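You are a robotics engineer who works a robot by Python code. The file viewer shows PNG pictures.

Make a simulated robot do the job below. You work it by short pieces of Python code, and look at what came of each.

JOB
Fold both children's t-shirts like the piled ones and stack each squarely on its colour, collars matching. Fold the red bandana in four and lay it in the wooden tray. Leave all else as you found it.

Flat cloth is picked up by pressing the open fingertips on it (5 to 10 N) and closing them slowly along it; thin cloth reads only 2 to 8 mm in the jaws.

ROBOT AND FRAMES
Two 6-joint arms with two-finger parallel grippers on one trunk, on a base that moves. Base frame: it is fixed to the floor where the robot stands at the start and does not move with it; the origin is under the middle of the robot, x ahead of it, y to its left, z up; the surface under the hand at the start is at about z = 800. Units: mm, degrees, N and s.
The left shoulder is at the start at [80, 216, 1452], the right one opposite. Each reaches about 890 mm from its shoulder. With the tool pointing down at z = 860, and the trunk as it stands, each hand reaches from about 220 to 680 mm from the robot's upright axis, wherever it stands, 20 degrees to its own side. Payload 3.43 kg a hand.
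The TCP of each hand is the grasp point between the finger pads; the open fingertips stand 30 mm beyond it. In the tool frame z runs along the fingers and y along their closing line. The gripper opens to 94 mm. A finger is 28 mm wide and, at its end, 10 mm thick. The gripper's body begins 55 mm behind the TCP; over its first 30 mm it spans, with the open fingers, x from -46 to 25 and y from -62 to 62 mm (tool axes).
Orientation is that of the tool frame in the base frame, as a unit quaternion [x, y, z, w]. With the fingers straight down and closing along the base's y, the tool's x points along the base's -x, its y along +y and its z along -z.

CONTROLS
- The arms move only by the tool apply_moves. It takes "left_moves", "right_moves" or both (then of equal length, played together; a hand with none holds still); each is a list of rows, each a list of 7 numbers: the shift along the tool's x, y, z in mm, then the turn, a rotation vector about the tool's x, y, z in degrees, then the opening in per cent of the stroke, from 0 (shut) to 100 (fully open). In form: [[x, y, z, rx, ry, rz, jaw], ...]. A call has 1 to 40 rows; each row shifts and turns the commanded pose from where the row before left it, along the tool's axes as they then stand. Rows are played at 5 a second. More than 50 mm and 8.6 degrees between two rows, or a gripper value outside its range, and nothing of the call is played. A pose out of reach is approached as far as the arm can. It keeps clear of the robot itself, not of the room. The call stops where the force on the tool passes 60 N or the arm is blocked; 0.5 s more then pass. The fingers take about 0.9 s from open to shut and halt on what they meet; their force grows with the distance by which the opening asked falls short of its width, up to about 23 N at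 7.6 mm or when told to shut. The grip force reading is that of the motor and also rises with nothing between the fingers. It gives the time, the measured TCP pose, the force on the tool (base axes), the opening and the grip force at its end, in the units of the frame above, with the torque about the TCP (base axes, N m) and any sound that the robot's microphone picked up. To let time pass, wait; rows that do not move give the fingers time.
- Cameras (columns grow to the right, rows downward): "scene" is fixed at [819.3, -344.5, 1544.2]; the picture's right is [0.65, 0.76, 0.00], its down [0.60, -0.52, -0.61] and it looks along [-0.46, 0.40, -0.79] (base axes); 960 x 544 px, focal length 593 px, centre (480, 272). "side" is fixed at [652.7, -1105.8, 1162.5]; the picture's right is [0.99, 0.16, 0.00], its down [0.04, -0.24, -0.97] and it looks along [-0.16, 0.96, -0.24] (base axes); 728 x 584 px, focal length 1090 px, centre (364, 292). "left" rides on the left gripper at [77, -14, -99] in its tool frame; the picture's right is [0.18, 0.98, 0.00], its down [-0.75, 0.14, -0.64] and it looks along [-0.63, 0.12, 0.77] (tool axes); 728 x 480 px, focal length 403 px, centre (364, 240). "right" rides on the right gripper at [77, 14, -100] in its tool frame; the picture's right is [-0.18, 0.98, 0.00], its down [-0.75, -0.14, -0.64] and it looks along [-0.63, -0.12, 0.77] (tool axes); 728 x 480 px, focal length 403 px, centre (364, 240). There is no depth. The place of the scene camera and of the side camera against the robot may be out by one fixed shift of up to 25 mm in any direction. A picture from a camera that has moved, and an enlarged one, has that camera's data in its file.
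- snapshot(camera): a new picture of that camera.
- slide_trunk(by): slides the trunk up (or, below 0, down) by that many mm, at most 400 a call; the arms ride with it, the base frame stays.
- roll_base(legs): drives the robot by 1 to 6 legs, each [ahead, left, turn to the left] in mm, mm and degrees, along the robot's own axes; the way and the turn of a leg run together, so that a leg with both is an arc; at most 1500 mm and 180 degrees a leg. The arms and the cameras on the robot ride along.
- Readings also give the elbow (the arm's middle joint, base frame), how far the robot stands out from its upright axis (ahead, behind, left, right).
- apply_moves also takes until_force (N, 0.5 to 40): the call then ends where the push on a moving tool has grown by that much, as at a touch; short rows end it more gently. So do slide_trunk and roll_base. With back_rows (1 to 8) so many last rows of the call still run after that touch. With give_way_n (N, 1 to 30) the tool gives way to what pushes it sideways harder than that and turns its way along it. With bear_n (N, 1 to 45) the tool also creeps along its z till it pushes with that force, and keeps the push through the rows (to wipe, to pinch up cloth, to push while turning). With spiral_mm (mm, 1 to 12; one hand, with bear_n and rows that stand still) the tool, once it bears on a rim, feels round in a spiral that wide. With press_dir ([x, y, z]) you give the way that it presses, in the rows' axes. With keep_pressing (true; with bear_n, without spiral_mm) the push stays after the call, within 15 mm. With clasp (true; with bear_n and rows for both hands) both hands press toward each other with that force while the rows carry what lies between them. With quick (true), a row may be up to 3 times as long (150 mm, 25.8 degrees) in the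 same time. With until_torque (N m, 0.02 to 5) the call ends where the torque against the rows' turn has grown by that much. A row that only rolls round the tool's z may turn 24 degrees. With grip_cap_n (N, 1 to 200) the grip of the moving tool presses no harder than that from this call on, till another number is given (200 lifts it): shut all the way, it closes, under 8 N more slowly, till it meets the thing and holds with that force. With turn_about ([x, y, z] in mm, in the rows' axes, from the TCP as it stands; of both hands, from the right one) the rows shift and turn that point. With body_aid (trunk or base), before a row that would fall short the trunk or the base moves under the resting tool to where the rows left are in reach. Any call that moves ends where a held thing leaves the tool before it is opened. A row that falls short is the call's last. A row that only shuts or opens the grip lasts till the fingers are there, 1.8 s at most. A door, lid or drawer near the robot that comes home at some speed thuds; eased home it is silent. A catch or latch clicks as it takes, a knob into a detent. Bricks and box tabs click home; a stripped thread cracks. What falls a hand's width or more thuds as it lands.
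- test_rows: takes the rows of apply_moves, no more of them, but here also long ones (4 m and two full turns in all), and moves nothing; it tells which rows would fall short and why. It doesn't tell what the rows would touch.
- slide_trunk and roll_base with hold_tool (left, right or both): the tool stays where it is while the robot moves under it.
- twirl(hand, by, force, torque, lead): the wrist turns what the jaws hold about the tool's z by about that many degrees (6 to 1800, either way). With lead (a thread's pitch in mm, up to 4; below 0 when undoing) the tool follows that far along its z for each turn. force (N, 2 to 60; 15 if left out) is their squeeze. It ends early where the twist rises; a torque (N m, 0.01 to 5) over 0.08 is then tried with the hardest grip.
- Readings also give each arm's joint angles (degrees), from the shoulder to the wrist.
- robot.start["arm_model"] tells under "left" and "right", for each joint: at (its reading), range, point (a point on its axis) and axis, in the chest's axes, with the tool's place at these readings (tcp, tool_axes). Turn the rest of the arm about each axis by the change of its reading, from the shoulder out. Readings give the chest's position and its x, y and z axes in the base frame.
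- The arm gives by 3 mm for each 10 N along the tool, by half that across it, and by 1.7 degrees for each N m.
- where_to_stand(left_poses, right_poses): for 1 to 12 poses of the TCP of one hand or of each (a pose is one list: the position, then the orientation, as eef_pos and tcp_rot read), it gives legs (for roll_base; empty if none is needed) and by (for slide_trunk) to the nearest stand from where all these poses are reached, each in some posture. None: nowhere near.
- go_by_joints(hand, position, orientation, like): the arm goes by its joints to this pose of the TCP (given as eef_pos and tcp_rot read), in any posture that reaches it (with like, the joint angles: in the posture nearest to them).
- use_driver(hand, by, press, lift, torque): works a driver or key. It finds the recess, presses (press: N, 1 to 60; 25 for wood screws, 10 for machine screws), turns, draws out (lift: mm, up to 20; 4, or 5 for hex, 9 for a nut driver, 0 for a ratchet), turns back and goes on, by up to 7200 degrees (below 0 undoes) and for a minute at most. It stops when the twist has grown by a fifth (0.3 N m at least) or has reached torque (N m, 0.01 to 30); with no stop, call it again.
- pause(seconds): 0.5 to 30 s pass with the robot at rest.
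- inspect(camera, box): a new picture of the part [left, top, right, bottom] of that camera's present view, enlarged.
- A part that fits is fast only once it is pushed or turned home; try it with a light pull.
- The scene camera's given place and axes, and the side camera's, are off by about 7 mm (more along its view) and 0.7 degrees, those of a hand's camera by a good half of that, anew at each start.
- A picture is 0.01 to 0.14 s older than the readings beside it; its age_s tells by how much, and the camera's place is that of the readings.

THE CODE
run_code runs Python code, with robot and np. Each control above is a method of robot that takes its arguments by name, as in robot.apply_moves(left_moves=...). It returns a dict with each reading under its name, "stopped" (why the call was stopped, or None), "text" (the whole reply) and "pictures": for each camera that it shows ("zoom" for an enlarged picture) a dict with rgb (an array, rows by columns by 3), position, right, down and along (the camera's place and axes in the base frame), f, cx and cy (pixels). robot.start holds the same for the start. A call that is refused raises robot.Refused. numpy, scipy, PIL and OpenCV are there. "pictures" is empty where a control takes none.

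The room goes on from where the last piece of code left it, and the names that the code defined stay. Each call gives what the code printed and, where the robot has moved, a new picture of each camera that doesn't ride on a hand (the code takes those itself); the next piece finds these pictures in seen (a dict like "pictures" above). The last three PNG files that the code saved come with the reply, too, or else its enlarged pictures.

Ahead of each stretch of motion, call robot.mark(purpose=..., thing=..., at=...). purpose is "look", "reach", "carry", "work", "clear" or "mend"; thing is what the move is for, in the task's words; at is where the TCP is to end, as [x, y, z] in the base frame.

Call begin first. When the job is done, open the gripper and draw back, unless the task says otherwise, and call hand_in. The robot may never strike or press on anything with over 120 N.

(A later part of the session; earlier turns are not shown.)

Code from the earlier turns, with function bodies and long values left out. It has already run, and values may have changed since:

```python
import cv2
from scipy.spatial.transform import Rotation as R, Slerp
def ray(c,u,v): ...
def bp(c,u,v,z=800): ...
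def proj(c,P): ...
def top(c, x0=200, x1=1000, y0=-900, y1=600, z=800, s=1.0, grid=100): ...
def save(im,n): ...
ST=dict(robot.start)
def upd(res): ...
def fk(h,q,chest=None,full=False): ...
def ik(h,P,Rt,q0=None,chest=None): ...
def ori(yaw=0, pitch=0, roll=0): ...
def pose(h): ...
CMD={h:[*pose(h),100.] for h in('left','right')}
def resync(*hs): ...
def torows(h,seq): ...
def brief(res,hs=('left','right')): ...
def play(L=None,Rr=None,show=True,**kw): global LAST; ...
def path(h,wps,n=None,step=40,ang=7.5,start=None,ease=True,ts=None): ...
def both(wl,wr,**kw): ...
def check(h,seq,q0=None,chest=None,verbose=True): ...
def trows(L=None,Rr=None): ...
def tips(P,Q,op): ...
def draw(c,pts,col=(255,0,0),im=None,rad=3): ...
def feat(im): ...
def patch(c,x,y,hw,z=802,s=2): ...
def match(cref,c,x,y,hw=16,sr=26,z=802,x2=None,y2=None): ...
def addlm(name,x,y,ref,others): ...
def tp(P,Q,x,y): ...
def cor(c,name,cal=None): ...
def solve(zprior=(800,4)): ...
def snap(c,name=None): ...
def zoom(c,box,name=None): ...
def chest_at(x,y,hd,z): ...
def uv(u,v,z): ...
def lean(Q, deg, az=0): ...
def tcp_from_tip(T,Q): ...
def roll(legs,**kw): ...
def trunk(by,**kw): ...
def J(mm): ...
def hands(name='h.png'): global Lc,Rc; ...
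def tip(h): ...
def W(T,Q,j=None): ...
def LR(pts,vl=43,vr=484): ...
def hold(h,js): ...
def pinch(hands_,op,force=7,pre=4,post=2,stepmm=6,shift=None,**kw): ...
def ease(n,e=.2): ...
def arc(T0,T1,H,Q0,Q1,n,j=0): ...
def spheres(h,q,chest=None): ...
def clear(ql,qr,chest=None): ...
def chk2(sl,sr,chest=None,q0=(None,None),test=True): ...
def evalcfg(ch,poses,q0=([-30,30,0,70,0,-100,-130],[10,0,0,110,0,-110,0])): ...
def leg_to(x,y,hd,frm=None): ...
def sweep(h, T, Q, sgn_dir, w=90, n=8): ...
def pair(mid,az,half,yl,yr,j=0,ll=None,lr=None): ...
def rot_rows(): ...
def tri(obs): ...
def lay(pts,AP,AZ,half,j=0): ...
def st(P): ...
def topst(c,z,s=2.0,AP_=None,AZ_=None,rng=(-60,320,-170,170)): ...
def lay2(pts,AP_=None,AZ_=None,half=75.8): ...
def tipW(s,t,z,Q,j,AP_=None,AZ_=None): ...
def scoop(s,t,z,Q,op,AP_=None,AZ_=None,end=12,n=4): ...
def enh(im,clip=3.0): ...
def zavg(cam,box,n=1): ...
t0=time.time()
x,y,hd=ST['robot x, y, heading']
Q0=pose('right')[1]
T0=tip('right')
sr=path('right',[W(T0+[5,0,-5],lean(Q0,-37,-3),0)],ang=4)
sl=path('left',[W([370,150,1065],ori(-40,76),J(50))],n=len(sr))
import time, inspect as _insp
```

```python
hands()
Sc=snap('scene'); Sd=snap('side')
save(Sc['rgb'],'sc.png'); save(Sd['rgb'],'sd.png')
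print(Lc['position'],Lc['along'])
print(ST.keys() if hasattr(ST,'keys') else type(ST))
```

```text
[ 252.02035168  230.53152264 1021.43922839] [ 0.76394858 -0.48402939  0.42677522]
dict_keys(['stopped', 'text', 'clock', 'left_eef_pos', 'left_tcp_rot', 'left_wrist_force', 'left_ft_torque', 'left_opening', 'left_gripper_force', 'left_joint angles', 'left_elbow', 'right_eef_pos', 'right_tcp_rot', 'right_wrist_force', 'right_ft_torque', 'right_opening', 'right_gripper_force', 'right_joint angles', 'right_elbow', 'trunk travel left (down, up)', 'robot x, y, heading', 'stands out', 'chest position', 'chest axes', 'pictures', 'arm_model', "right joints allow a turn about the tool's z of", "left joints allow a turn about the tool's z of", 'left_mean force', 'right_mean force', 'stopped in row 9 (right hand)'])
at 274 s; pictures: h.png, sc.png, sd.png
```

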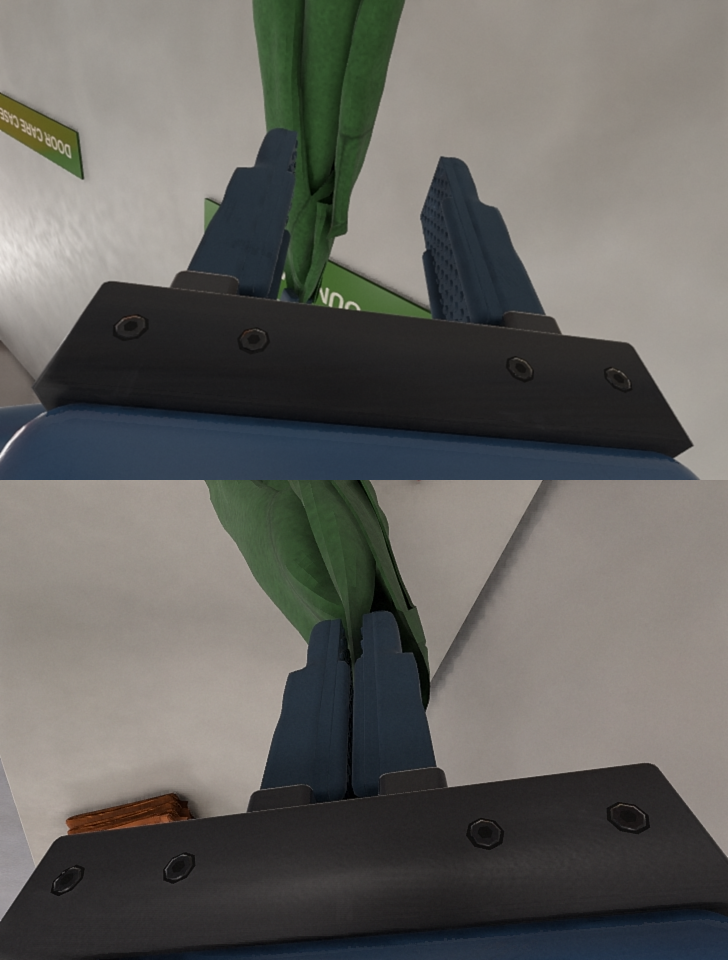

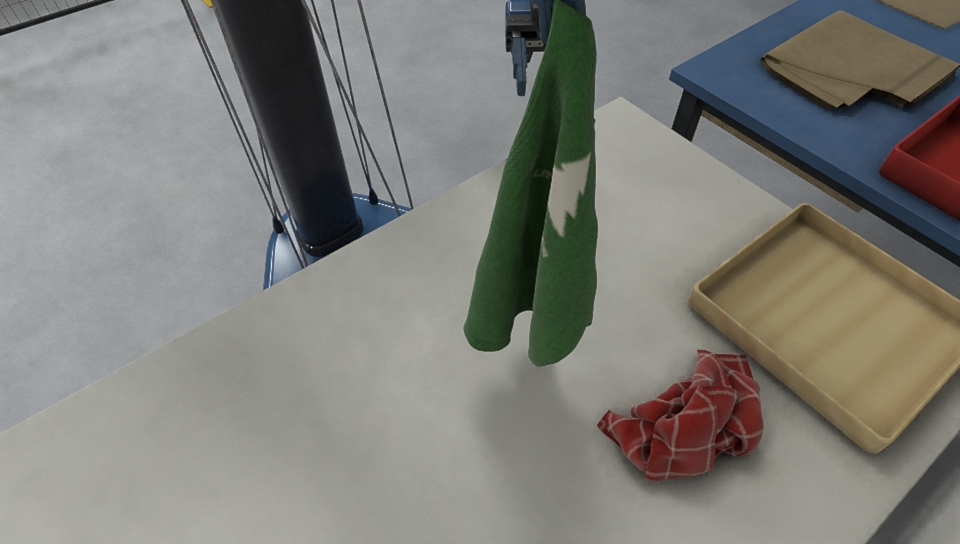

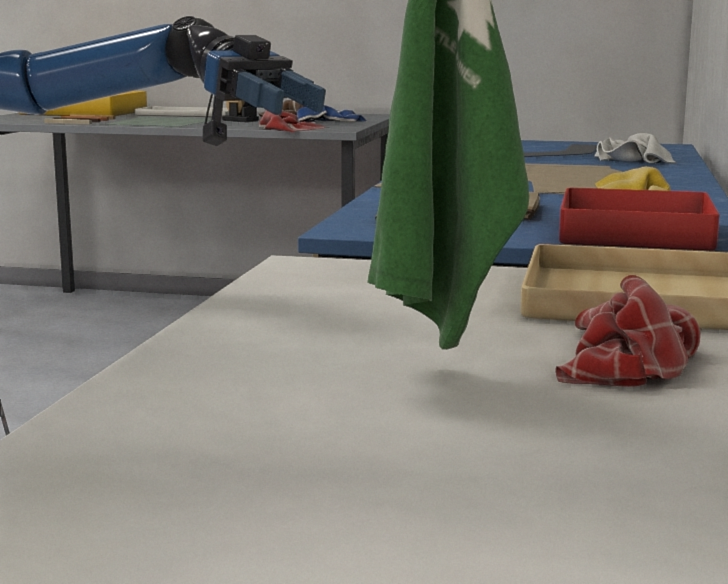

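```python
ZA=zoom('left',[230,0,430,220]); ZB=zoom('left',[250,140,400,310])
a=enh(ZA['rgb'])[::-1,::-1]; b=enh(ZB['rgb'])[::-1,::-1]
print(a.shape,b.shape,ZA['f'],ZB['f'])
save(np.ascontiguousarray(a),'a.png'); save(np.ascontiguousarray(b),'b.png')
ZS=zoom('side',[340,0,560,360]); save(enh(ZS['rgb']),'c.png'); print(ZS['rgb'].shape)
```

```text
(480, 728, 3) (480, 728, 3) 879.1 1137.7
(584, 728, 3)
at 278 s; pictures: a.png, b.png, c.png
```

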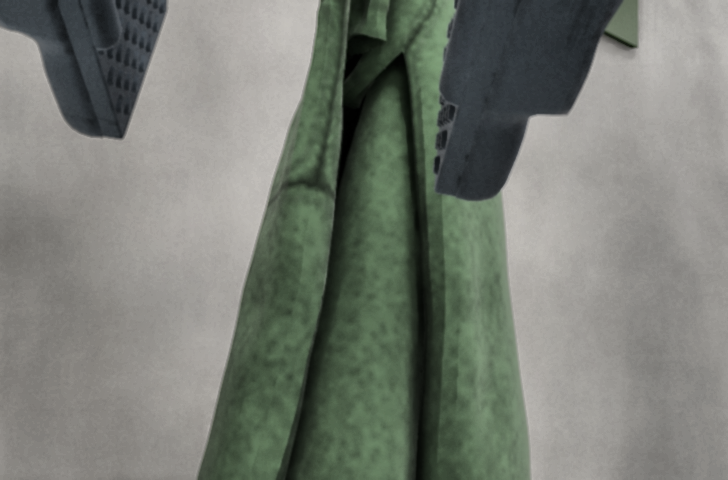

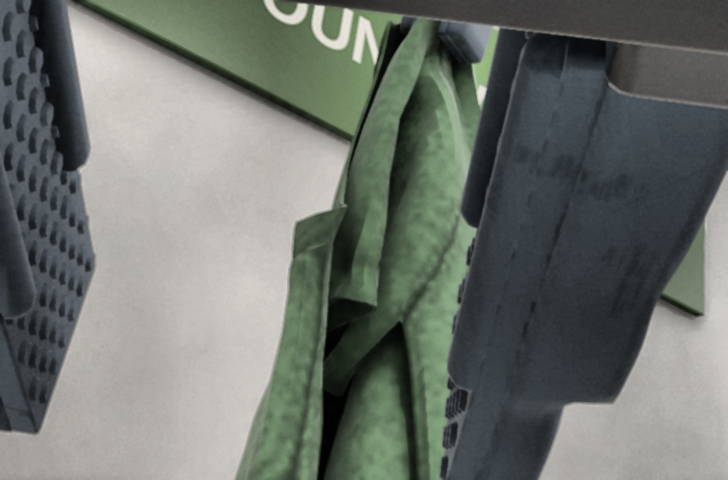

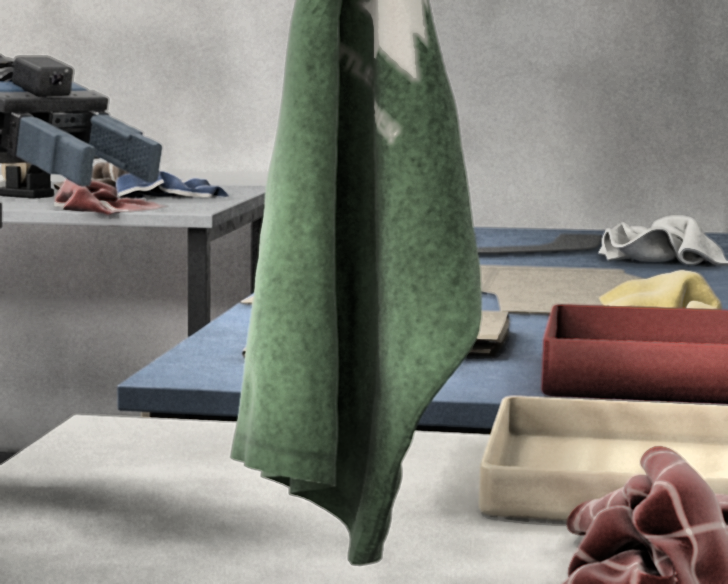

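```python
uvA=(727-320,479-184)
d=ray(ZA,*uvA); d/=np.linalg.norm(d); p=np.array(ZA['position'])
for L in range(260,400,20):
    X=p+d*L; print(L,X.round(0),'to grip',np.linalg.norm(X-tip('right')).round(0),proj(Rc,X).round(0),proj(Sd,X).round(0),proj(Sc,X).round(0))
ZR=zoom('right',[300,0,480,240]); im=enh(ZR['rgb']).copy()
for L in range(260,400,10):
    u,v=proj(ZR,p+d*L); cv2.circle(im,(int(u),int(v)),2,(255,0,0),-1); 
    if L%20==0: cv2.putText(im,str(L),(int(u)+4,int(v)),0,.4,(255,255,0),1)
save(im,'a.png')
uvN=(727-298,479-250); d2=ray(ZB,*uvN); d2/=np.linalg.norm(d2)
for L in range(280,400,20):
    X=p+d2*L; print('neck',L,X.round(0),np.linalg.norm(X-tip('right')).round(0))
```

```text
260 [ 455.   76. 1072.] to grip 249.0 [ 133. -294.] [364. 100.] [553. 141.]
280 [ 471.   64. 1076.] to grip 236.0 [ 170. -241.] [377.  97.] [556. 150.]
300 [ 486.   53. 1080.] to grip 224.0 [ 204. -193.] [390.  94.] [559. 159.]
320 [ 502.   41. 1084.] to grip 213.0 [ 234. -150.] [403.  92.] [562. 168.]
340 [ 518.   29. 1088.] to grip 203.0 [ 261. -111.] [417.  89.] [565. 178.]
360 [ 533.   17. 1092.] to grip 195.0 [286. -76.] [431.  86.] [568. 188.]
380 [ 549.    5. 1096.] to grip 189.0 [309. -43.] [445.  82.] [572. 199.]
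neck 280 [ 462.   81. 1131.] 202.0
neck 300 [ 477.   71. 1139.] 185.0
neck 320 [ 492.   60. 1147.] 168.0
neck 340 [ 507.   49. 1154.] 153.0
neck 360 [ 522.   39. 1162.] 138.0
neck 380 [ 537.   28. 1170.] 125.0
at 282 s; pictures: a.png
```

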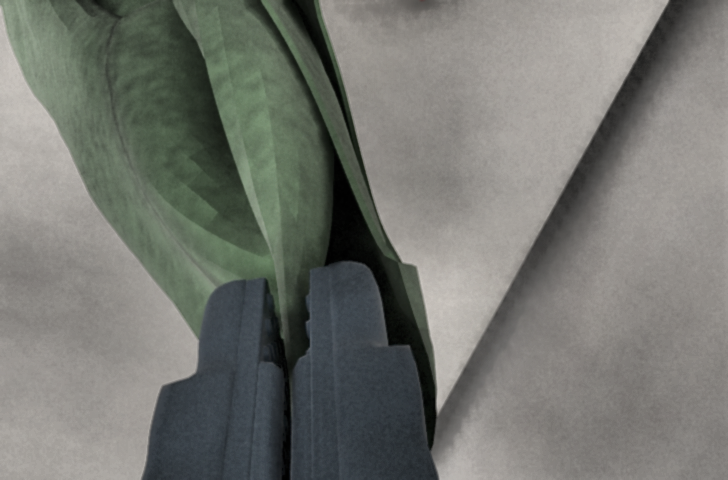

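```python
resync()
Jn=p+d*312; print(Jn)
Qg=ori(-35,76); dz=Qg.apply([0,0,1])
Tpre=Jn+[0,0,10]-58*dz
sl=path('left',[W(Tpre,Qg,J(46))],step=30); sr=hold('right',[CMD['right'][2]]*len(sl))
print(len(sl),CMD['right'][2])
ok=chk2(sl,sr); print(ok,chk2.q)
if ok:
    robot.mark(purpose='reach',thing='green t-shirt, free shoulder',at=[float(x) for x in sl[-1][0]])
    play(sl,None)
    Lc=snap('left'); ZC=zoom('left',[240,20,480,260]); save(np.ascontiguousarray(enh(ZC['rgb'])[::-1,::-1]),'a.png'); save(np.ascontiguousarray(Lc['rgb'][::-1,::-1]),'b.png')
```

```text
[ 495.75807693   45.4807001  1082.50570474]
5 0.0
left n 5 worst 0.0 min [ -7.  -9.   0. 107.  39. -51. -59.] max [  6.   2.   0. 112.  59. -42. -37.] maxstep 6.5
right n 5 worst 0.9 min [ -16.   65.    0.   65.   -5. -115.   74.] max [ -16.   65.    0.   65.   -5. -115.   74.] maxstep 0.0
clearance min 204 at 4 end 204
every row is in reach
True (array([ -6.67830141,   2.32091178,   0.        , 107.34570696,
        38.82509037, -42.08669577, -37.47571727]), array([ -15.99974253,   64.89159584,    0.        ,   65.21636371,
         -5.02671542, -115.        ,   73.68603952]))
t 286.5 stopped: None
  left [ 426.3   94.2 1114. ] z-ax [ 0.8  -0.56 -0.24] y-ax [ 0.57  0.82 -0.  ] F [0.6, -0.3, -1.8] open 47.0 grip 0.0 q [-6.7, 2.3, 0.0, 107.4, 38.7, -42.1, -37.1] err [ 0.5 -0.3  0.2]
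at 287 s; pictures: scene, side, a.png, b.png
```

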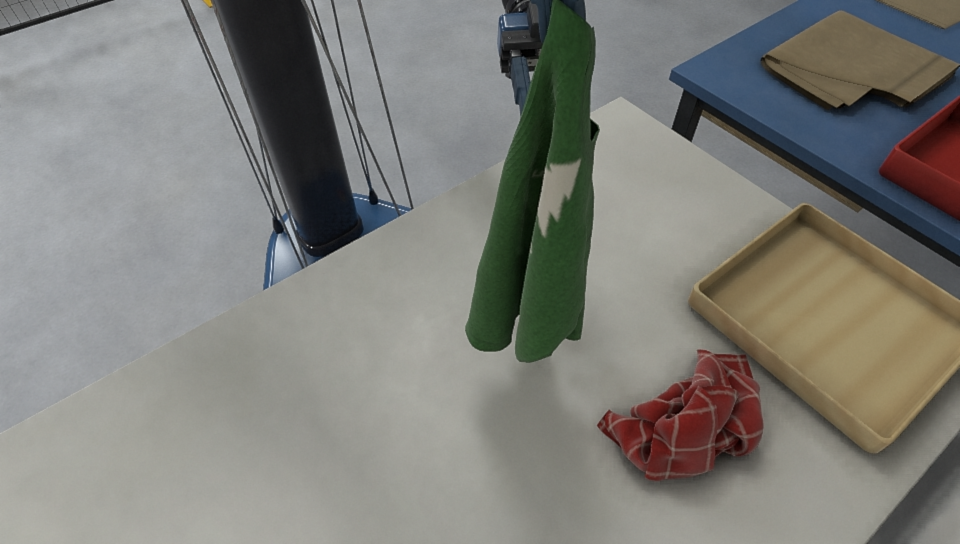

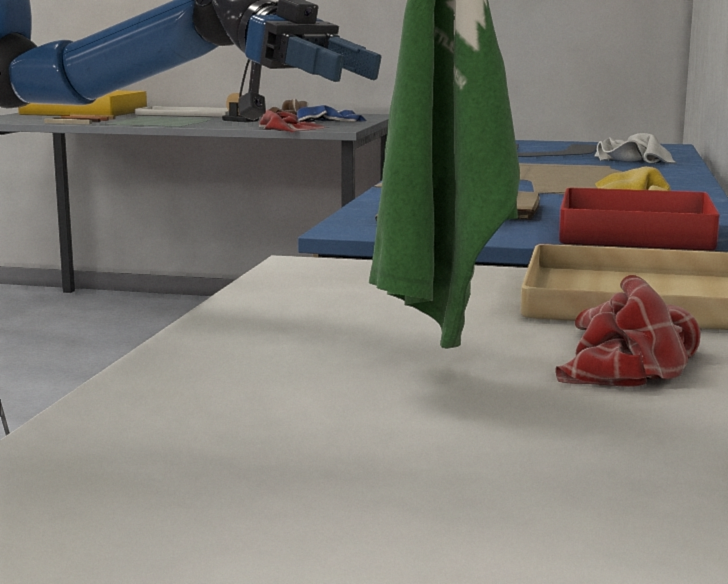

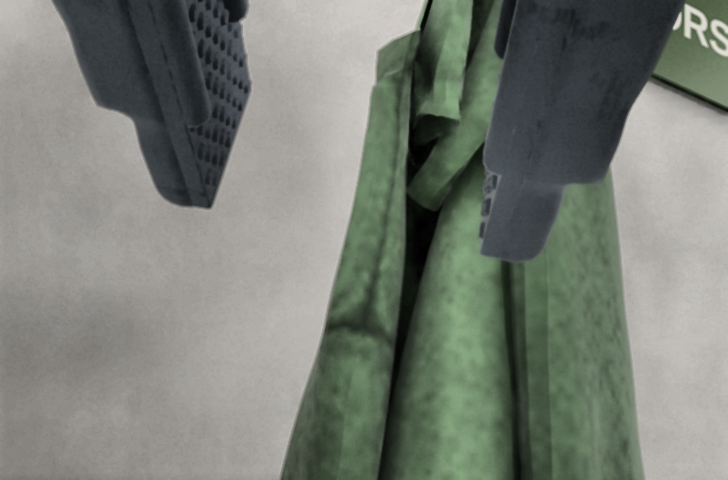

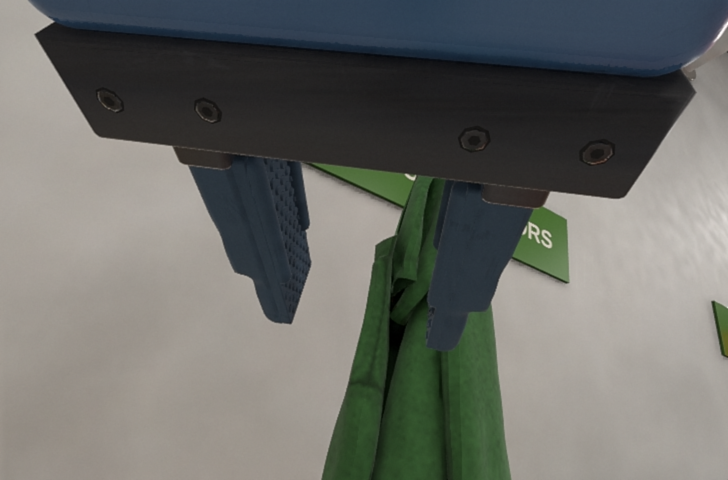

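```python
print(tri([(ZA,uvA),(ZC,(727-363,479-330))]))
print(tri([(ZB,(727-345,479-206)),(ZC,(727-419,479-32))]))
ims=[];ZL=[]
for i in range(6):
    z=zoom('left',[290,50,410,260]); ZL.append(z); ims.append(enh(z['rgb'])[::-1,::-1][:,240:490]); time.sleep(0.25)
save(np.ascontiguousarray(np.hstack(ims)),'a.png')
```

```text
(array([ 511.3,   33.1, 1086. ]), array([0.6, 0.6]))
(array([ 526.5,   20.5, 1184.8]), array([2.1, 2.1]))
at 292 s; pictures: a.png
```

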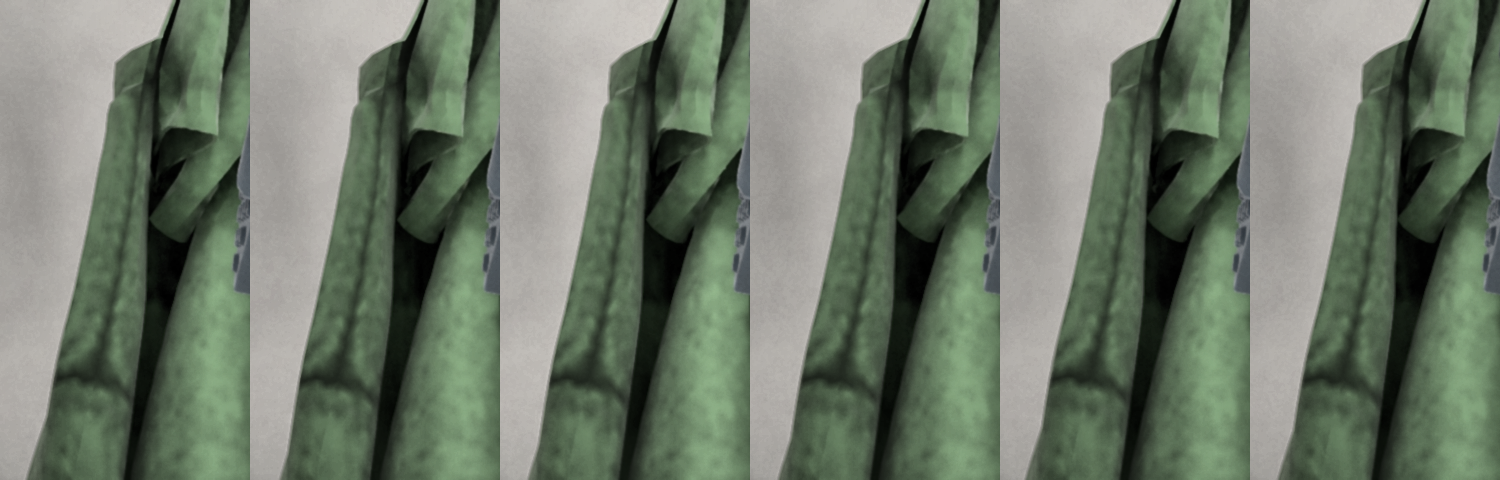

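```python
fl=lambda u,v:(727-u,479-v)
print('collar low',tri([(ZB,fl(338,395)),(ZC,fl(437,210))]))
print('collar tab',tri([(ZB,fl(377,305)),(ZC,fl(460,122))]))
print('neck pt L',tri([(ZB,fl(294,252)),(ZC,fl(375,84))]))
# plane sweep
def hp(c):
    g=c['rgb'][...,1].astype(np.float32); g=np.log(g+10); return g
def sweepst(A,B,P,dirn,rng,half=9,res=.5):
    e1=np.cross([0,0,1],dirn); e1/=np.linalg.norm(e1); e2=np.cross(dirn,e1)
    g=np.arange(-half,half+.01,res); U,V=np.meshgrid(g,np.arange(-2*half,2*half+.01,res)); out=[]
    for L in rng:
        X=(P+dirn*L)+U[...,None]*e1+V[...,None]*e2
        im=[]
        for c in (A,B):
            uv=proj(c,X).astype(np.float32); m=cv2.remap(hp(c),uv[...,0],uv[...,1],cv2.INTER_LINEAR)
            m=cv2.GaussianBlur(m,(0,0),1.5)-cv2.GaussianBlur(m,(0,0),6); m=m-m.mean(1,keepdims=True); m=m-m.mean(0,keepdims=True); im.append(m/np.linalg.norm(m))
        out.append((im[0]*im[1]).sum())
    return np.array(out)
pc=np.array(ZC['position'])
for name,uv in [('fin',(360,340)),('mid',(460,330)),('mid2',(455,400)),('third',(590,350))]:
    dd=ray(ZC,*fl(*uv)); dd/=np.linalg.norm(dd); rng=np.arange(170,340,2.)
    s=sweepst(ZA,ZC,pc,dd,rng,half=7); o=np.argsort(-s)[:3]
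    print(name,[(rng[i],round(float(s[i]),2)) for i in o],(pc+dd*rng[o[0]]).round(0))
```

```text
collar low (array([ 597.5,  -46.2, 1150.1]), array([0.5, 0.5]))
collar tab (array([ 530.3,   -3. , 1160.1]), array([0.4, 0.4]))
neck pt L (array([ 547.8,   22.1, 1171.5]), array([2.6, 2.6]))
fin [(np.float64(242.0), 0.74), (np.float64(244.0), 0.73), (np.float64(240.0), 0.73)] [ 530.   22. 1085.]
mid [(np.float64(270.0), 0.81), (np.float64(268.0), 0.8), (np.float64(272.0), 0.8)] [ 536.  -17. 1096.]
mid2 [(np.float64(266.0), 0.77), (np.float64(264.0), 0.76), (np.float64(268.0), 0.75)] [ 533.  -17. 1076.]
third [(np.float64(300.0), 0.15), (np.float64(298.0), 0.15), (np.float64(296.0), 0.15)] [ 530.  -68. 1100.]
at 292 s; pictures: none, as the robot has not moved
```

```python
Rc=snap('right'); ZR=zoom('right',[200,0,440,160]); ZC2=zoom('left',[240,120,480,280])
im=enh(ZR['rgb']).copy()
print(Rc['position'])
for uv,col in [(fl(419,32),(255,0,0)),(fl(379,52),(0,0,255)),(fl(375,84),(255,0,255))]:
    dd=ray(ZC,*uv); dd/=np.linalg.norm(dd)
    for L in range(200,340,10):
        u,v=proj(ZR,pc+dd*L); cv2.circle(im,(int(u),int(v)),2,col,-1)
        if L%20==0: cv2.putText(im,str(L),(int(u)+4,int(v)),0,.4,(255,255,0),1)
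    print([(L,(pc+dd*L).round(0)) for L in (240,260,280)],[proj(Rc,pc+dd*L).round(0) for L in (240,260,280)])
save(im,'a.png'); save(np.ascontiguousarray(enh(ZC2['rgb'])[::-1,::-1]),'b.png')
```

```text
[ 489.81079537   46.76784144 1395.71230364]
[(240, array([ 506.,   34., 1170.])), (260, array([ 521.,   24., 1179.])), (280, array([ 537.,   15., 1188.]))] [array([ 252., -116.]), array([288., -72.]), array([321., -31.])]
[(240, array([ 515.,   41., 1163.])), (260, array([ 530.,   32., 1172.])), (280, array([ 546.,   23., 1180.]))] [array([ 273., -133.]), array([309., -91.]), array([343., -52.])]
[(240, array([ 518.,   39., 1154.])), (260, array([ 534.,   30., 1162.])), (280, array([ 550.,   21., 1170.]))] [array([ 278., -124.]), array([312., -84.]), array([344., -47.])]
at 294 s; pictures: a.png, b.png
```

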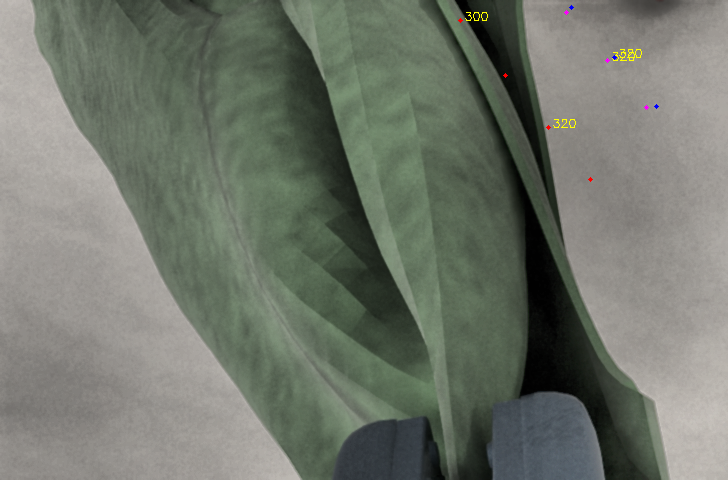

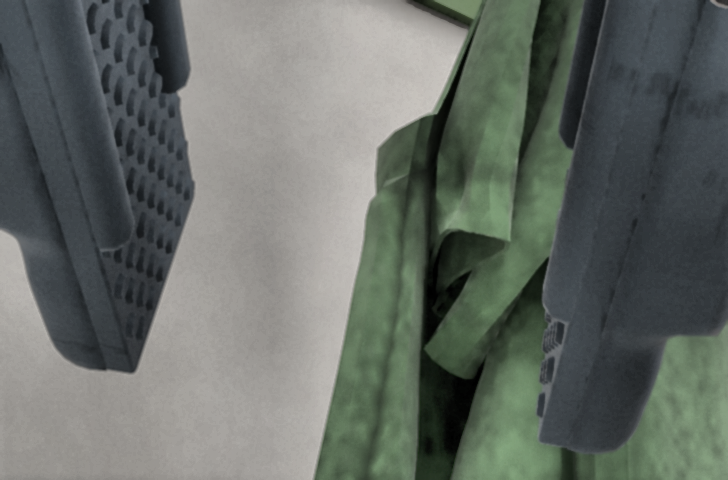

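```python
resync()
Jn=np.array([511.3,33.1,1086.0]); up=-Qg.apply([1,0,0]); print(up)
side=Qg.apply([0,1,0])
G0=Jn+up*11-side*1.0
T1=G0-4*dz
sl=path('left',[W(T1,Qg,J(40))],step=25); sr=hold('right',[CMD['right'][2]]*len(sl))
ok=chk2(sl,sr)
if ok:
    robot.mark(purpose='reach',thing='green t-shirt, free shoulder',at=[float(x) for x in sl[-1][0]])
    play(sl,None)
    Lc=snap('left'); ZD=zoom('left',[240,20,480,260]); save(np.ascontiguousarray(enh(ZD['rgb'])[::-1,::-1]),'a.png'); save(np.ascontiguousarray(Lc['rgb'][::-1,::-1]),'b.png')
    print(fl(*proj(ZD,Jn)))
```

```text
[ 0.19817082 -0.1387607   0.97029573]
left n 3 worst 0.0 min [-11.   6.   0.  93.  36. -40. -36.] max [ -8.  13.   0. 103.  38. -36. -36.] maxstep 5.2
right n 3 worst 0.1 min [ -16.   65.    0.   66.   -5. -115.   74.] max [ -16.   65.    0.   66.   -5. -115.   74.] maxstep 0.0
clearance min 173 at 2 end 173
every row is in reach
t 295.2 stopped: None
  left [ 484.7   49.8 1104.9] z-ax [ 0.8  -0.56 -0.24] y-ax [ 0.57  0.82 -0.  ] F [1.6, -1.3, -0.5] open 40.3 grip 0.0 q [-11.3, 12.4, 0.0, 93.0, 36.5, -35.9, -36.1] err [-1.2  0.1  0. ]
(np.float64(338.62788116937037), np.float64(223.39188232051757))
at 295 s; pictures: scene, side, a.png, b.png
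```

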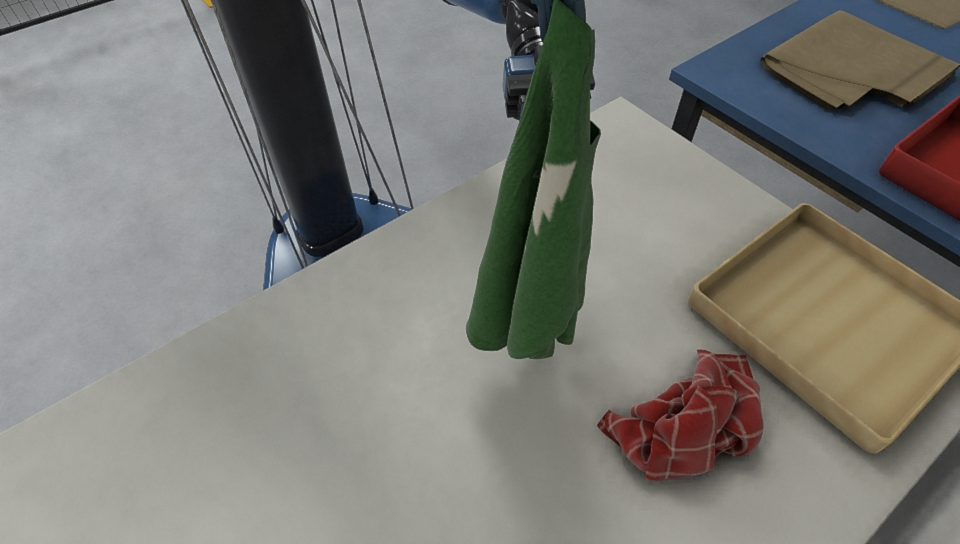

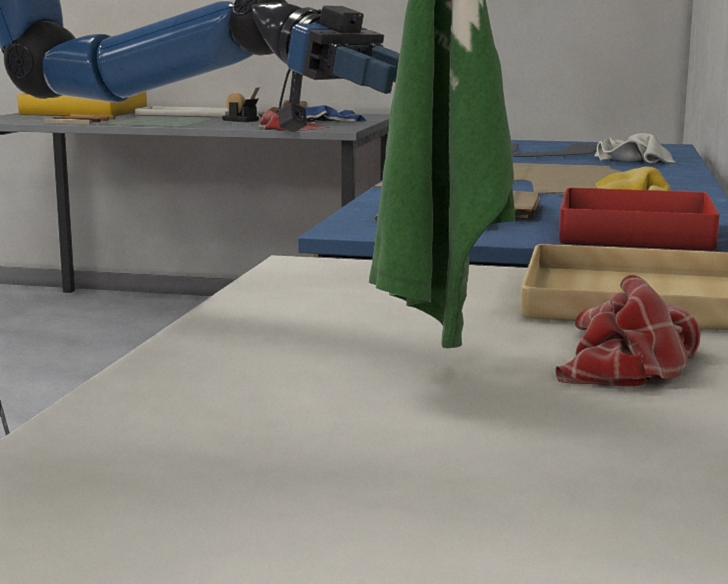

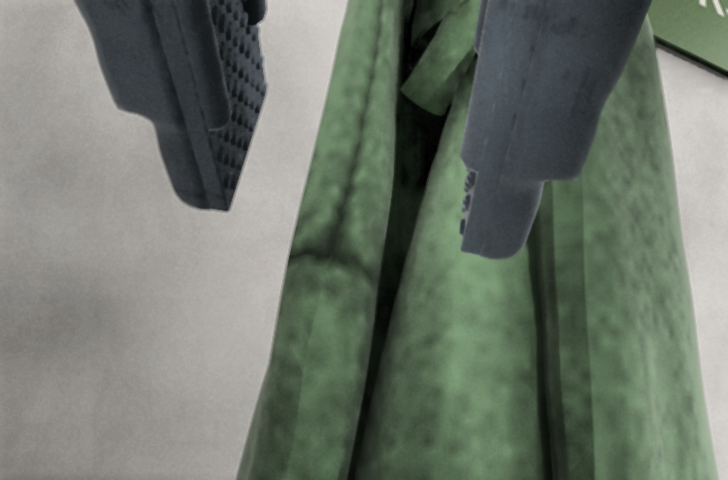

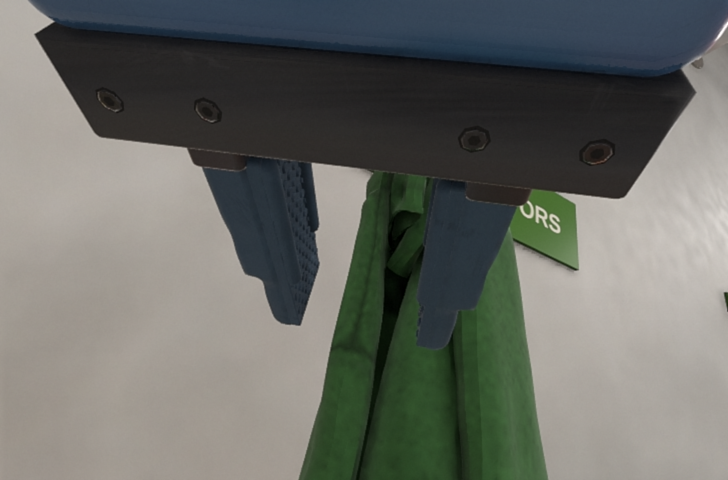

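```python
a_=(ZA,uvA); c_=(ZC,fl(363,330)); d_=(ZD,fl(333,256))
for o in ([a_,d_],[c_,d_],[a_,c_,d_]):
    X,r=tri(o); P,Q=pose('left'); print(X,r,Q.inv().apply(X-P).round(1))
pd_=np.array(ZD['position'])
for name,uv in [('fin',(340,230)),('mid',(450,330)),('mid2',(440,400)),('mid3',(490,330))]:
    dd=ray(ZD,*fl(*uv)); dd/=np.linalg.norm(dd); rng=np.arange(130,270,2.)
    s=sweepst(ZC,ZD,pd_,dd,rng,half=6); o=np.argsort(-s)[:3]; X=pd_+dd*rng[o[0]]
    print(name,[(rng[i],round(float(s[i]),2)) for i in o],X.round(0),Q.inv().apply(X-P).round(1))
print(tri([(ZC,fl(437,210)),(ZD,fl(441,116))]), tri([(ZC,fl(408,190)),(ZD,fl(402,90))]))
```

```text
[ 510.4   34.  1083.1] [3.1 3.1] [14.   1.8 34.5]
[ 551.5    9.4 1089.5] [1.6 1.6] [-3.7  5.2 79.3]
[ 517.7   29.  1085.3] [2.7 1.1 3.7] [ 9.7  1.9 42.5]
fin [(np.float64(174.0), 0.31), (np.float64(172.0), 0.31), (np.float64(170.0), 0.31)] [ 532.   21. 1090.] [ 1.1  3.7 57.5]
mid [(np.float64(206.0), 0.86), (np.float64(208.0), 0.86), (np.float64(204.0), 0.85)] [ 546.  -21. 1079.] [  3.9 -23.   94.3]
mid2 [(np.float64(244.0), 0.46), (np.float64(246.0), 0.45), (np.float64(248.0), 0.42)] [ 577.  -45. 1065.] [  7.8 -24.3 135.7]
mid3 [(np.float64(214.0), 0.8), (np.float64(212.0), 0.8), (np.float64(210.0), 0.8)] [ 546.  -33. 1081.] [ -0.3 -33.  100.6]
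(array([ 568.1,  -25.4, 1140.3]), array([0.2, 0.2])) (array([ 569.8,  -12. , 1144.2]), array([0.5, 0.5]))
at 295 s; pictures: none, as the robot has not moved
```

```python
ZS=zoom('scene',[500,60,660,260]); ZE=zoom('left',[240,60,480,330]); ZT=zoom('side',[330,0,540,240])
im=enh(ZS['rgb']).copy(); pe=np.array(ZE['position'])
save(np.ascontiguousarray(enh(ZE['rgb'])[::-1,::-1]),'a.png')
dd=ray(ZD,*fl(333,256)); dd/=np.linalg.norm(dd)
for L in range(140,240,10):
    u,v=proj(ZS,pd_+dd*L); cv2.circle(im,(int(u),int(v)),2,(255,0,0),-1)
    if L%20==0: cv2.putText(im,str(L),(int(u)+4,int(v)),0,.4,(255,255,0),1)
save(im,'b.png'); save(enh(ZT['rgb']),'c.png')
```

```text
at 297 s; pictures: a.png, b.png, c.png
```

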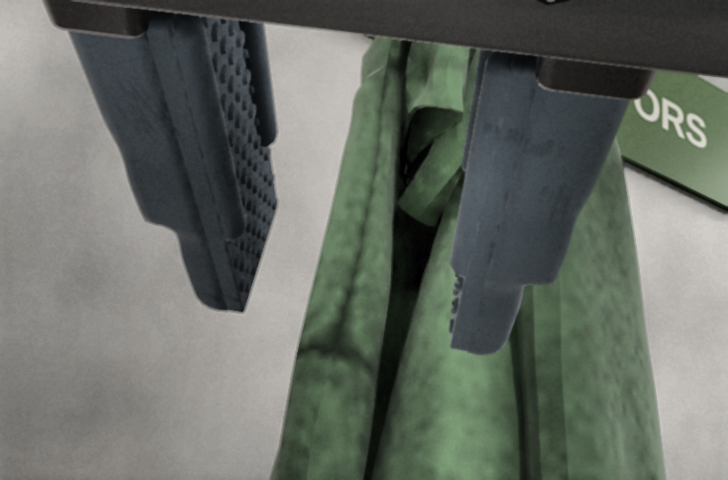

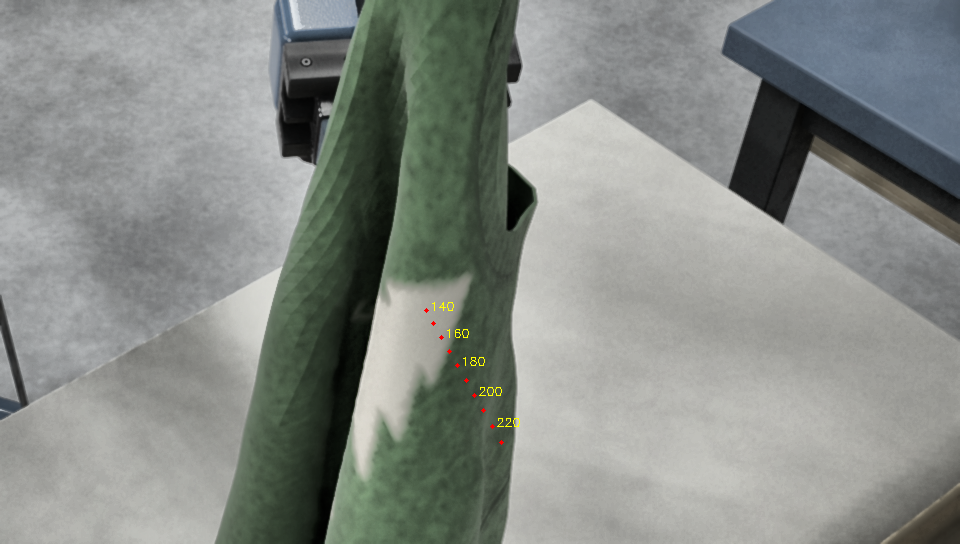

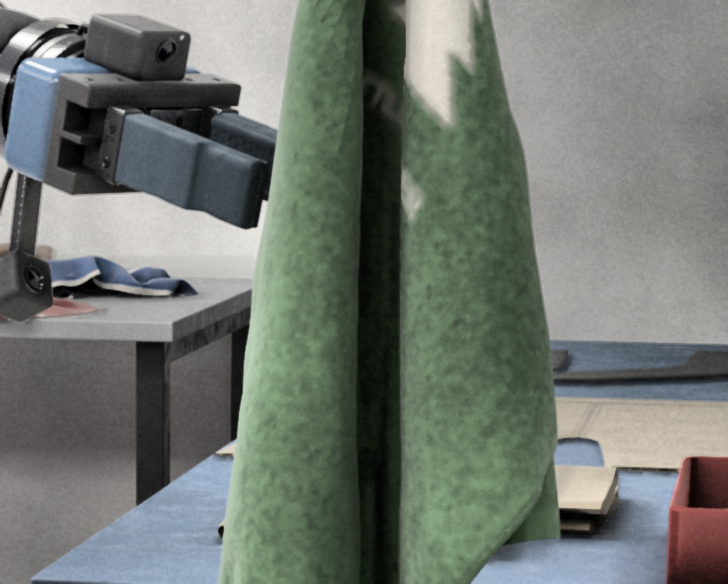

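```python
P,Q=pose('left')
for a,b in [((364,60),(536,190)),((364,60),(537,203)),((380,38),(510,165))]:
    X,r=tri([(ZE,fl(*a)),(ZS,b)]); print(X,r,Q.inv().apply(X-P).round(1))
# left finger/body check of scene calibration
im=enh(ZS['rgb']).copy()
dd=ray(ZE,*fl(342,352)); dd/=np.linalg.norm(dd)
Xc,_=tri([(ZE,fl(364,60)),(ZS,(536,190))])
for L in range(150,230,10):
    X=pe+dd*L; print(L,X.round(0),Q.inv().apply(X-P).round(0),np.linalg.norm(X-Xc).round(0))
```

```text
[ 559.3   17.2 1182.6] [0.9 0.9] [-94.6  15.9  58.9]
[ 562.5   14.8 1182.9] [1. 1.] [-95.8  15.8  62.7]
[ 544.7   20.5 1182.3] [1.1 1.1] [-91.   10.2  45.5]
150 [ 512.   31. 1080.] [16.  1. 38.] 113.0
160 [ 521.   26. 1082.] [12.  2. 47.] 108.0
170 [ 530.   22. 1084.] [ 8.  3. 56.] 103.0
180 [ 538.   17. 1086.] [ 3.  4. 65.] 99.0
190 [ 547.   12. 1088.] [-1.  5. 74.] 96.0
200 [ 555.    7. 1089.] [-5.  6. 84.] 94.0
210 [ 564.    2. 1091.] [-9.  7. 93.] 93.0
220 [ 572.   -2. 1093.] [-13.   8. 102.] 93.0
at 297 s; pictures: none, as the robot has not moved
```

```python
resync()
Jn=pe+dd*174; print(Jn)
Qg=ori(-27,76); dz=Qg.apply([0,0,1]); up=-Qg.apply([1,0,0]); side=Qg.apply([0,1,0])
T2=Jn+up*10+dz*24+side*2.5
sl=path('left',[W(T2,Qg,J(38))],step=18); 
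sl+= [(sl[-1][0],Qg,j) for j in (J(26),J(15),0,0,0,0)]
sr=hold('right',[CMD['right'][2]]*len(sl))
ok=chk2(sl,sr)
if ok:
    robot.mark(purpose='reach',thing='green t-shirt, free shoulder',at=[float(x) for x in sl[-1][0]])
    play(sl,None)
    Lc=snap('left'); ZD=zoom('left',[240,20,480,260]); save(np.ascontiguousarray(enh(ZD['rgb'])[::-1,::-1]),'a.png'); save(np.ascontiguousarray(Lc['rgb'][::-1,::-1]),'b.png')
    print(tip('left'),tip('right'),np.linalg.norm(tip('left')-tip('right')))
```

```text
[ 532.99001562   19.70982215 1084.8009915 ]
left n 10 worst 0.0 min [-16.  13.   0.  81.  18. -34. -34.] max [-12.  20.   0.  91.  34. -26. -18.] maxstep 6.5
right n 10 worst 0.5 min [ -16.   65.    0.   65.   -5. -115.   74.] max [ -16.   65.    0.   65.   -5. -115.   74.] maxstep 0.0
clearance min 147 at 7 end 147
every row is in reach
t 309.4 stopped: None
  left [ 531.3   23.3 1095.7] z-ax [ 0.86 -0.44 -0.24] y-ax [0.45 0.89 0.  ] F [2.0, 0.3, -0.8] open 2.6 grip 6.3 q [-16.2, 19.6, 0.0, 81.3, 18.0, -26.3, -18.5] err [ 0.2 -0.2 -0.3]
[ 557.23644592   10.13107364 1088.35968997] [ 541.99138671  -27.17077667 1282.91741571] 198.68706176775538
at 309 s; pictures: scene, side, a.png, b.png
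```

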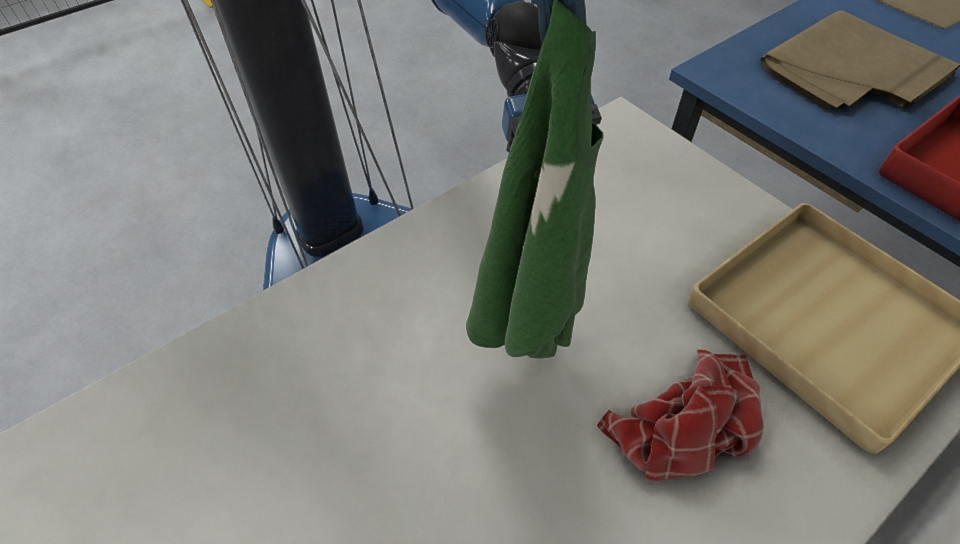

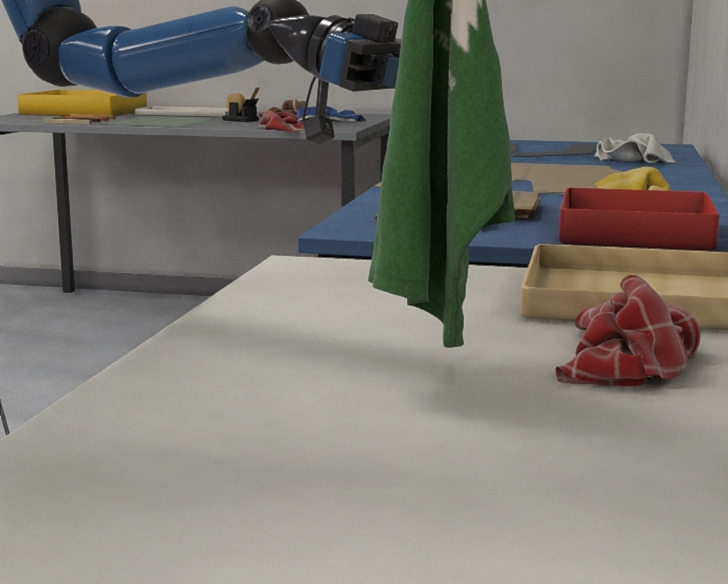

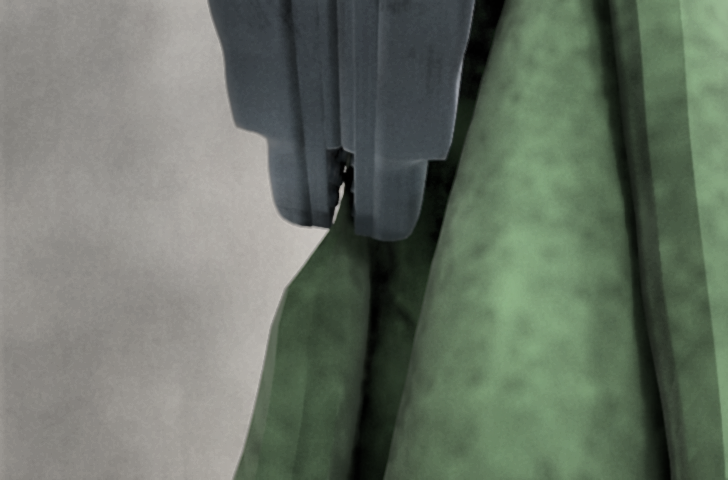

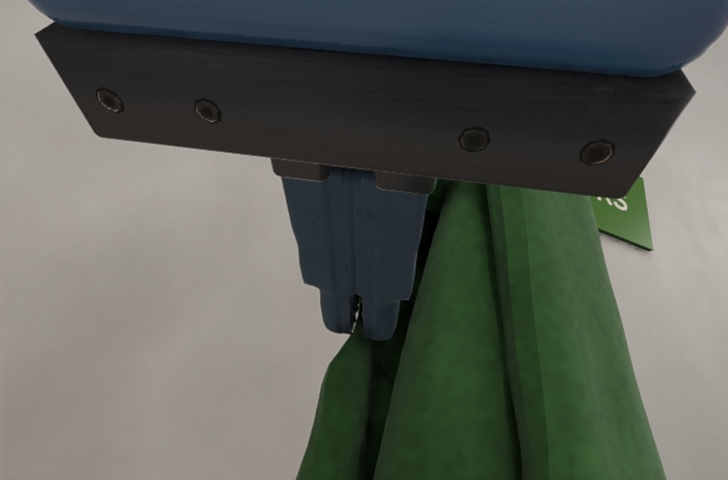

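```python
r=robot.snapshot(camera='left'); print(r['text'][:1500])
ZD=zoom('left',[305,100,425,220]); im=np.ascontiguousarray(enh(ZD['rgb']))
P,Q=pose('left')
for z in (30,20,10,0):
    u,v=proj(ZD,P+Q.apply([14,0,z])); cv2.circle(im,(int(u),int(v)),3,(255,0,0),-1)
save(np.ascontiguousarray(im[::-1,::-1]),'a.png')
```

```text
taken
at 309 s; pictures: a.png
```

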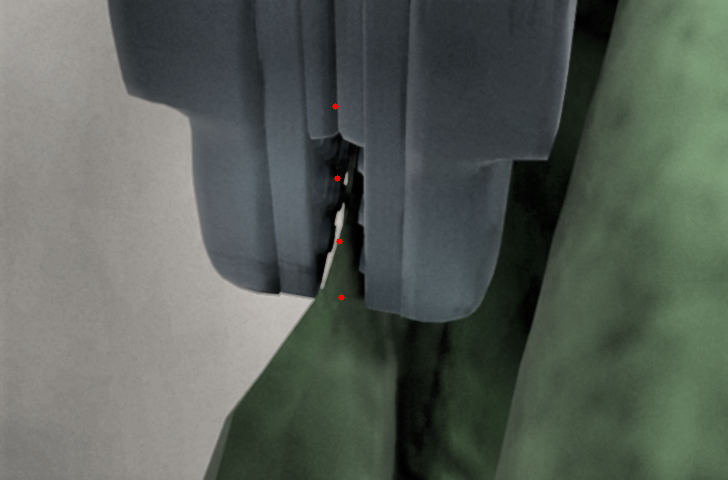

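```python
r=upd(robot.pause(seconds=0.5)); print(r['text'])
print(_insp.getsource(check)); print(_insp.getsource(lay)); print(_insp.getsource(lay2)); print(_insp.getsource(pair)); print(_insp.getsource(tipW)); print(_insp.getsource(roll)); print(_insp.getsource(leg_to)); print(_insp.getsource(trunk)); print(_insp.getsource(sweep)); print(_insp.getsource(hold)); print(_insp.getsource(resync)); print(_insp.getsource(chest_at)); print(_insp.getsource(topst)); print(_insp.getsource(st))
```

```text
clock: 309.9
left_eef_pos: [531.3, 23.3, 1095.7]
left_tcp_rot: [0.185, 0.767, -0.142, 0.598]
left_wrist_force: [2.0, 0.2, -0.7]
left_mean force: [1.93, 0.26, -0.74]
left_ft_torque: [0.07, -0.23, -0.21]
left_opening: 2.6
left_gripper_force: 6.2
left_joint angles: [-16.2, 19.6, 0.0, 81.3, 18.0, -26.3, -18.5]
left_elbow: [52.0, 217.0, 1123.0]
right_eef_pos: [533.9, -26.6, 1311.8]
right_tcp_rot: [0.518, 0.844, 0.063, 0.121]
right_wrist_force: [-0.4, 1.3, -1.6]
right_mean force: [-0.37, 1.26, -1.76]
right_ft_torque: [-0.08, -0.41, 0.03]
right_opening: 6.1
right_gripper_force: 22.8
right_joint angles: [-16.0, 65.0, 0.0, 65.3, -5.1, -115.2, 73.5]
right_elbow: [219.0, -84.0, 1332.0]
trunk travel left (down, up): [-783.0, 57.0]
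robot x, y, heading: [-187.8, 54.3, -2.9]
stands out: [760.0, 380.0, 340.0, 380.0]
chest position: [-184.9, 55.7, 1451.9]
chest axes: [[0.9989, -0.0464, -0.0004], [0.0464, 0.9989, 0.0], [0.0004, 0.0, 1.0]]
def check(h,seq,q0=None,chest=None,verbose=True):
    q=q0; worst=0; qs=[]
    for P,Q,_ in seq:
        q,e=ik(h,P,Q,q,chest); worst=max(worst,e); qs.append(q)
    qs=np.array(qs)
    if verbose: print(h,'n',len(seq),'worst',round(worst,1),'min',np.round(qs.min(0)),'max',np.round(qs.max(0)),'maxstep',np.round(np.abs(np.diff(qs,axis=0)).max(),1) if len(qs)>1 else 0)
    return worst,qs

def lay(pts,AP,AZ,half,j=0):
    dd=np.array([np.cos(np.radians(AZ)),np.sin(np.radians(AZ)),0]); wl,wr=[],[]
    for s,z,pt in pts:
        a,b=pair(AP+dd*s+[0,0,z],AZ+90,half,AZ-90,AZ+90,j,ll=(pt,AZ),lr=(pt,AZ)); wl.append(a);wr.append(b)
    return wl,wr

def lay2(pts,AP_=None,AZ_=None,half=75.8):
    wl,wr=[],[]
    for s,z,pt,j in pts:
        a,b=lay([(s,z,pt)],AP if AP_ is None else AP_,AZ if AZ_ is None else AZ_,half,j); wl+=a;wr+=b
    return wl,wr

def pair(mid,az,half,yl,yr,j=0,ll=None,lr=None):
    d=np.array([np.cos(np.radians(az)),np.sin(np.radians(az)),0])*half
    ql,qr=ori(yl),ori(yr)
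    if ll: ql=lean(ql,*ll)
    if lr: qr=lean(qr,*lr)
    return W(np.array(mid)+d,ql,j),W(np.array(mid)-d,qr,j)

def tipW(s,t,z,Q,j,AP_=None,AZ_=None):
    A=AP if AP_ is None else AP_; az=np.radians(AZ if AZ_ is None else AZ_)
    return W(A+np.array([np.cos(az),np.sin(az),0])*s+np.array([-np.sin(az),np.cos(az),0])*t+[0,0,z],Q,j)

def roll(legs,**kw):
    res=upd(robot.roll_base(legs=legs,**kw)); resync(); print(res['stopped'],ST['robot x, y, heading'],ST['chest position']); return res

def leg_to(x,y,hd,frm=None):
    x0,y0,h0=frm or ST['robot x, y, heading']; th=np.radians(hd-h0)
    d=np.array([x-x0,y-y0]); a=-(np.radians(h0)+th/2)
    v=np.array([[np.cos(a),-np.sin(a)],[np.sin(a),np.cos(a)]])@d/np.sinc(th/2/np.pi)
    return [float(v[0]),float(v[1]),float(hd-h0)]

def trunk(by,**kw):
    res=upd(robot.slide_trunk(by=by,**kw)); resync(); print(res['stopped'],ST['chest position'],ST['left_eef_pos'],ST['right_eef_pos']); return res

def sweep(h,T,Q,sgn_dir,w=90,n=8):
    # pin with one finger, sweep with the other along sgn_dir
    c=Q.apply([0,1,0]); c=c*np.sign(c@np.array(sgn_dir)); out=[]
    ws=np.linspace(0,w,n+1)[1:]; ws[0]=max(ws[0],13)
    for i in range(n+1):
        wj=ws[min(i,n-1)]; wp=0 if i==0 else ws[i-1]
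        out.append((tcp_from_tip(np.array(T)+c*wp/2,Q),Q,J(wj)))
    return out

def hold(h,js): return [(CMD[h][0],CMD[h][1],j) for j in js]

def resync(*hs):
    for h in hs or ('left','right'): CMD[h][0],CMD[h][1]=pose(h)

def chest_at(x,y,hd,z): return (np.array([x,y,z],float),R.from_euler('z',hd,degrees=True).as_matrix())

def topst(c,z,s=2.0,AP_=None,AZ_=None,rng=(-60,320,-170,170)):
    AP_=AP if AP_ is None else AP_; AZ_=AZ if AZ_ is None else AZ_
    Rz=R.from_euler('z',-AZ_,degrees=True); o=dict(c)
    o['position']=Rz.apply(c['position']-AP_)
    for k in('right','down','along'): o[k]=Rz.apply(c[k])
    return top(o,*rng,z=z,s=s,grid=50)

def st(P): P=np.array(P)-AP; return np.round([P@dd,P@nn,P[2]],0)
at 310 s; pictures: scene, side
```

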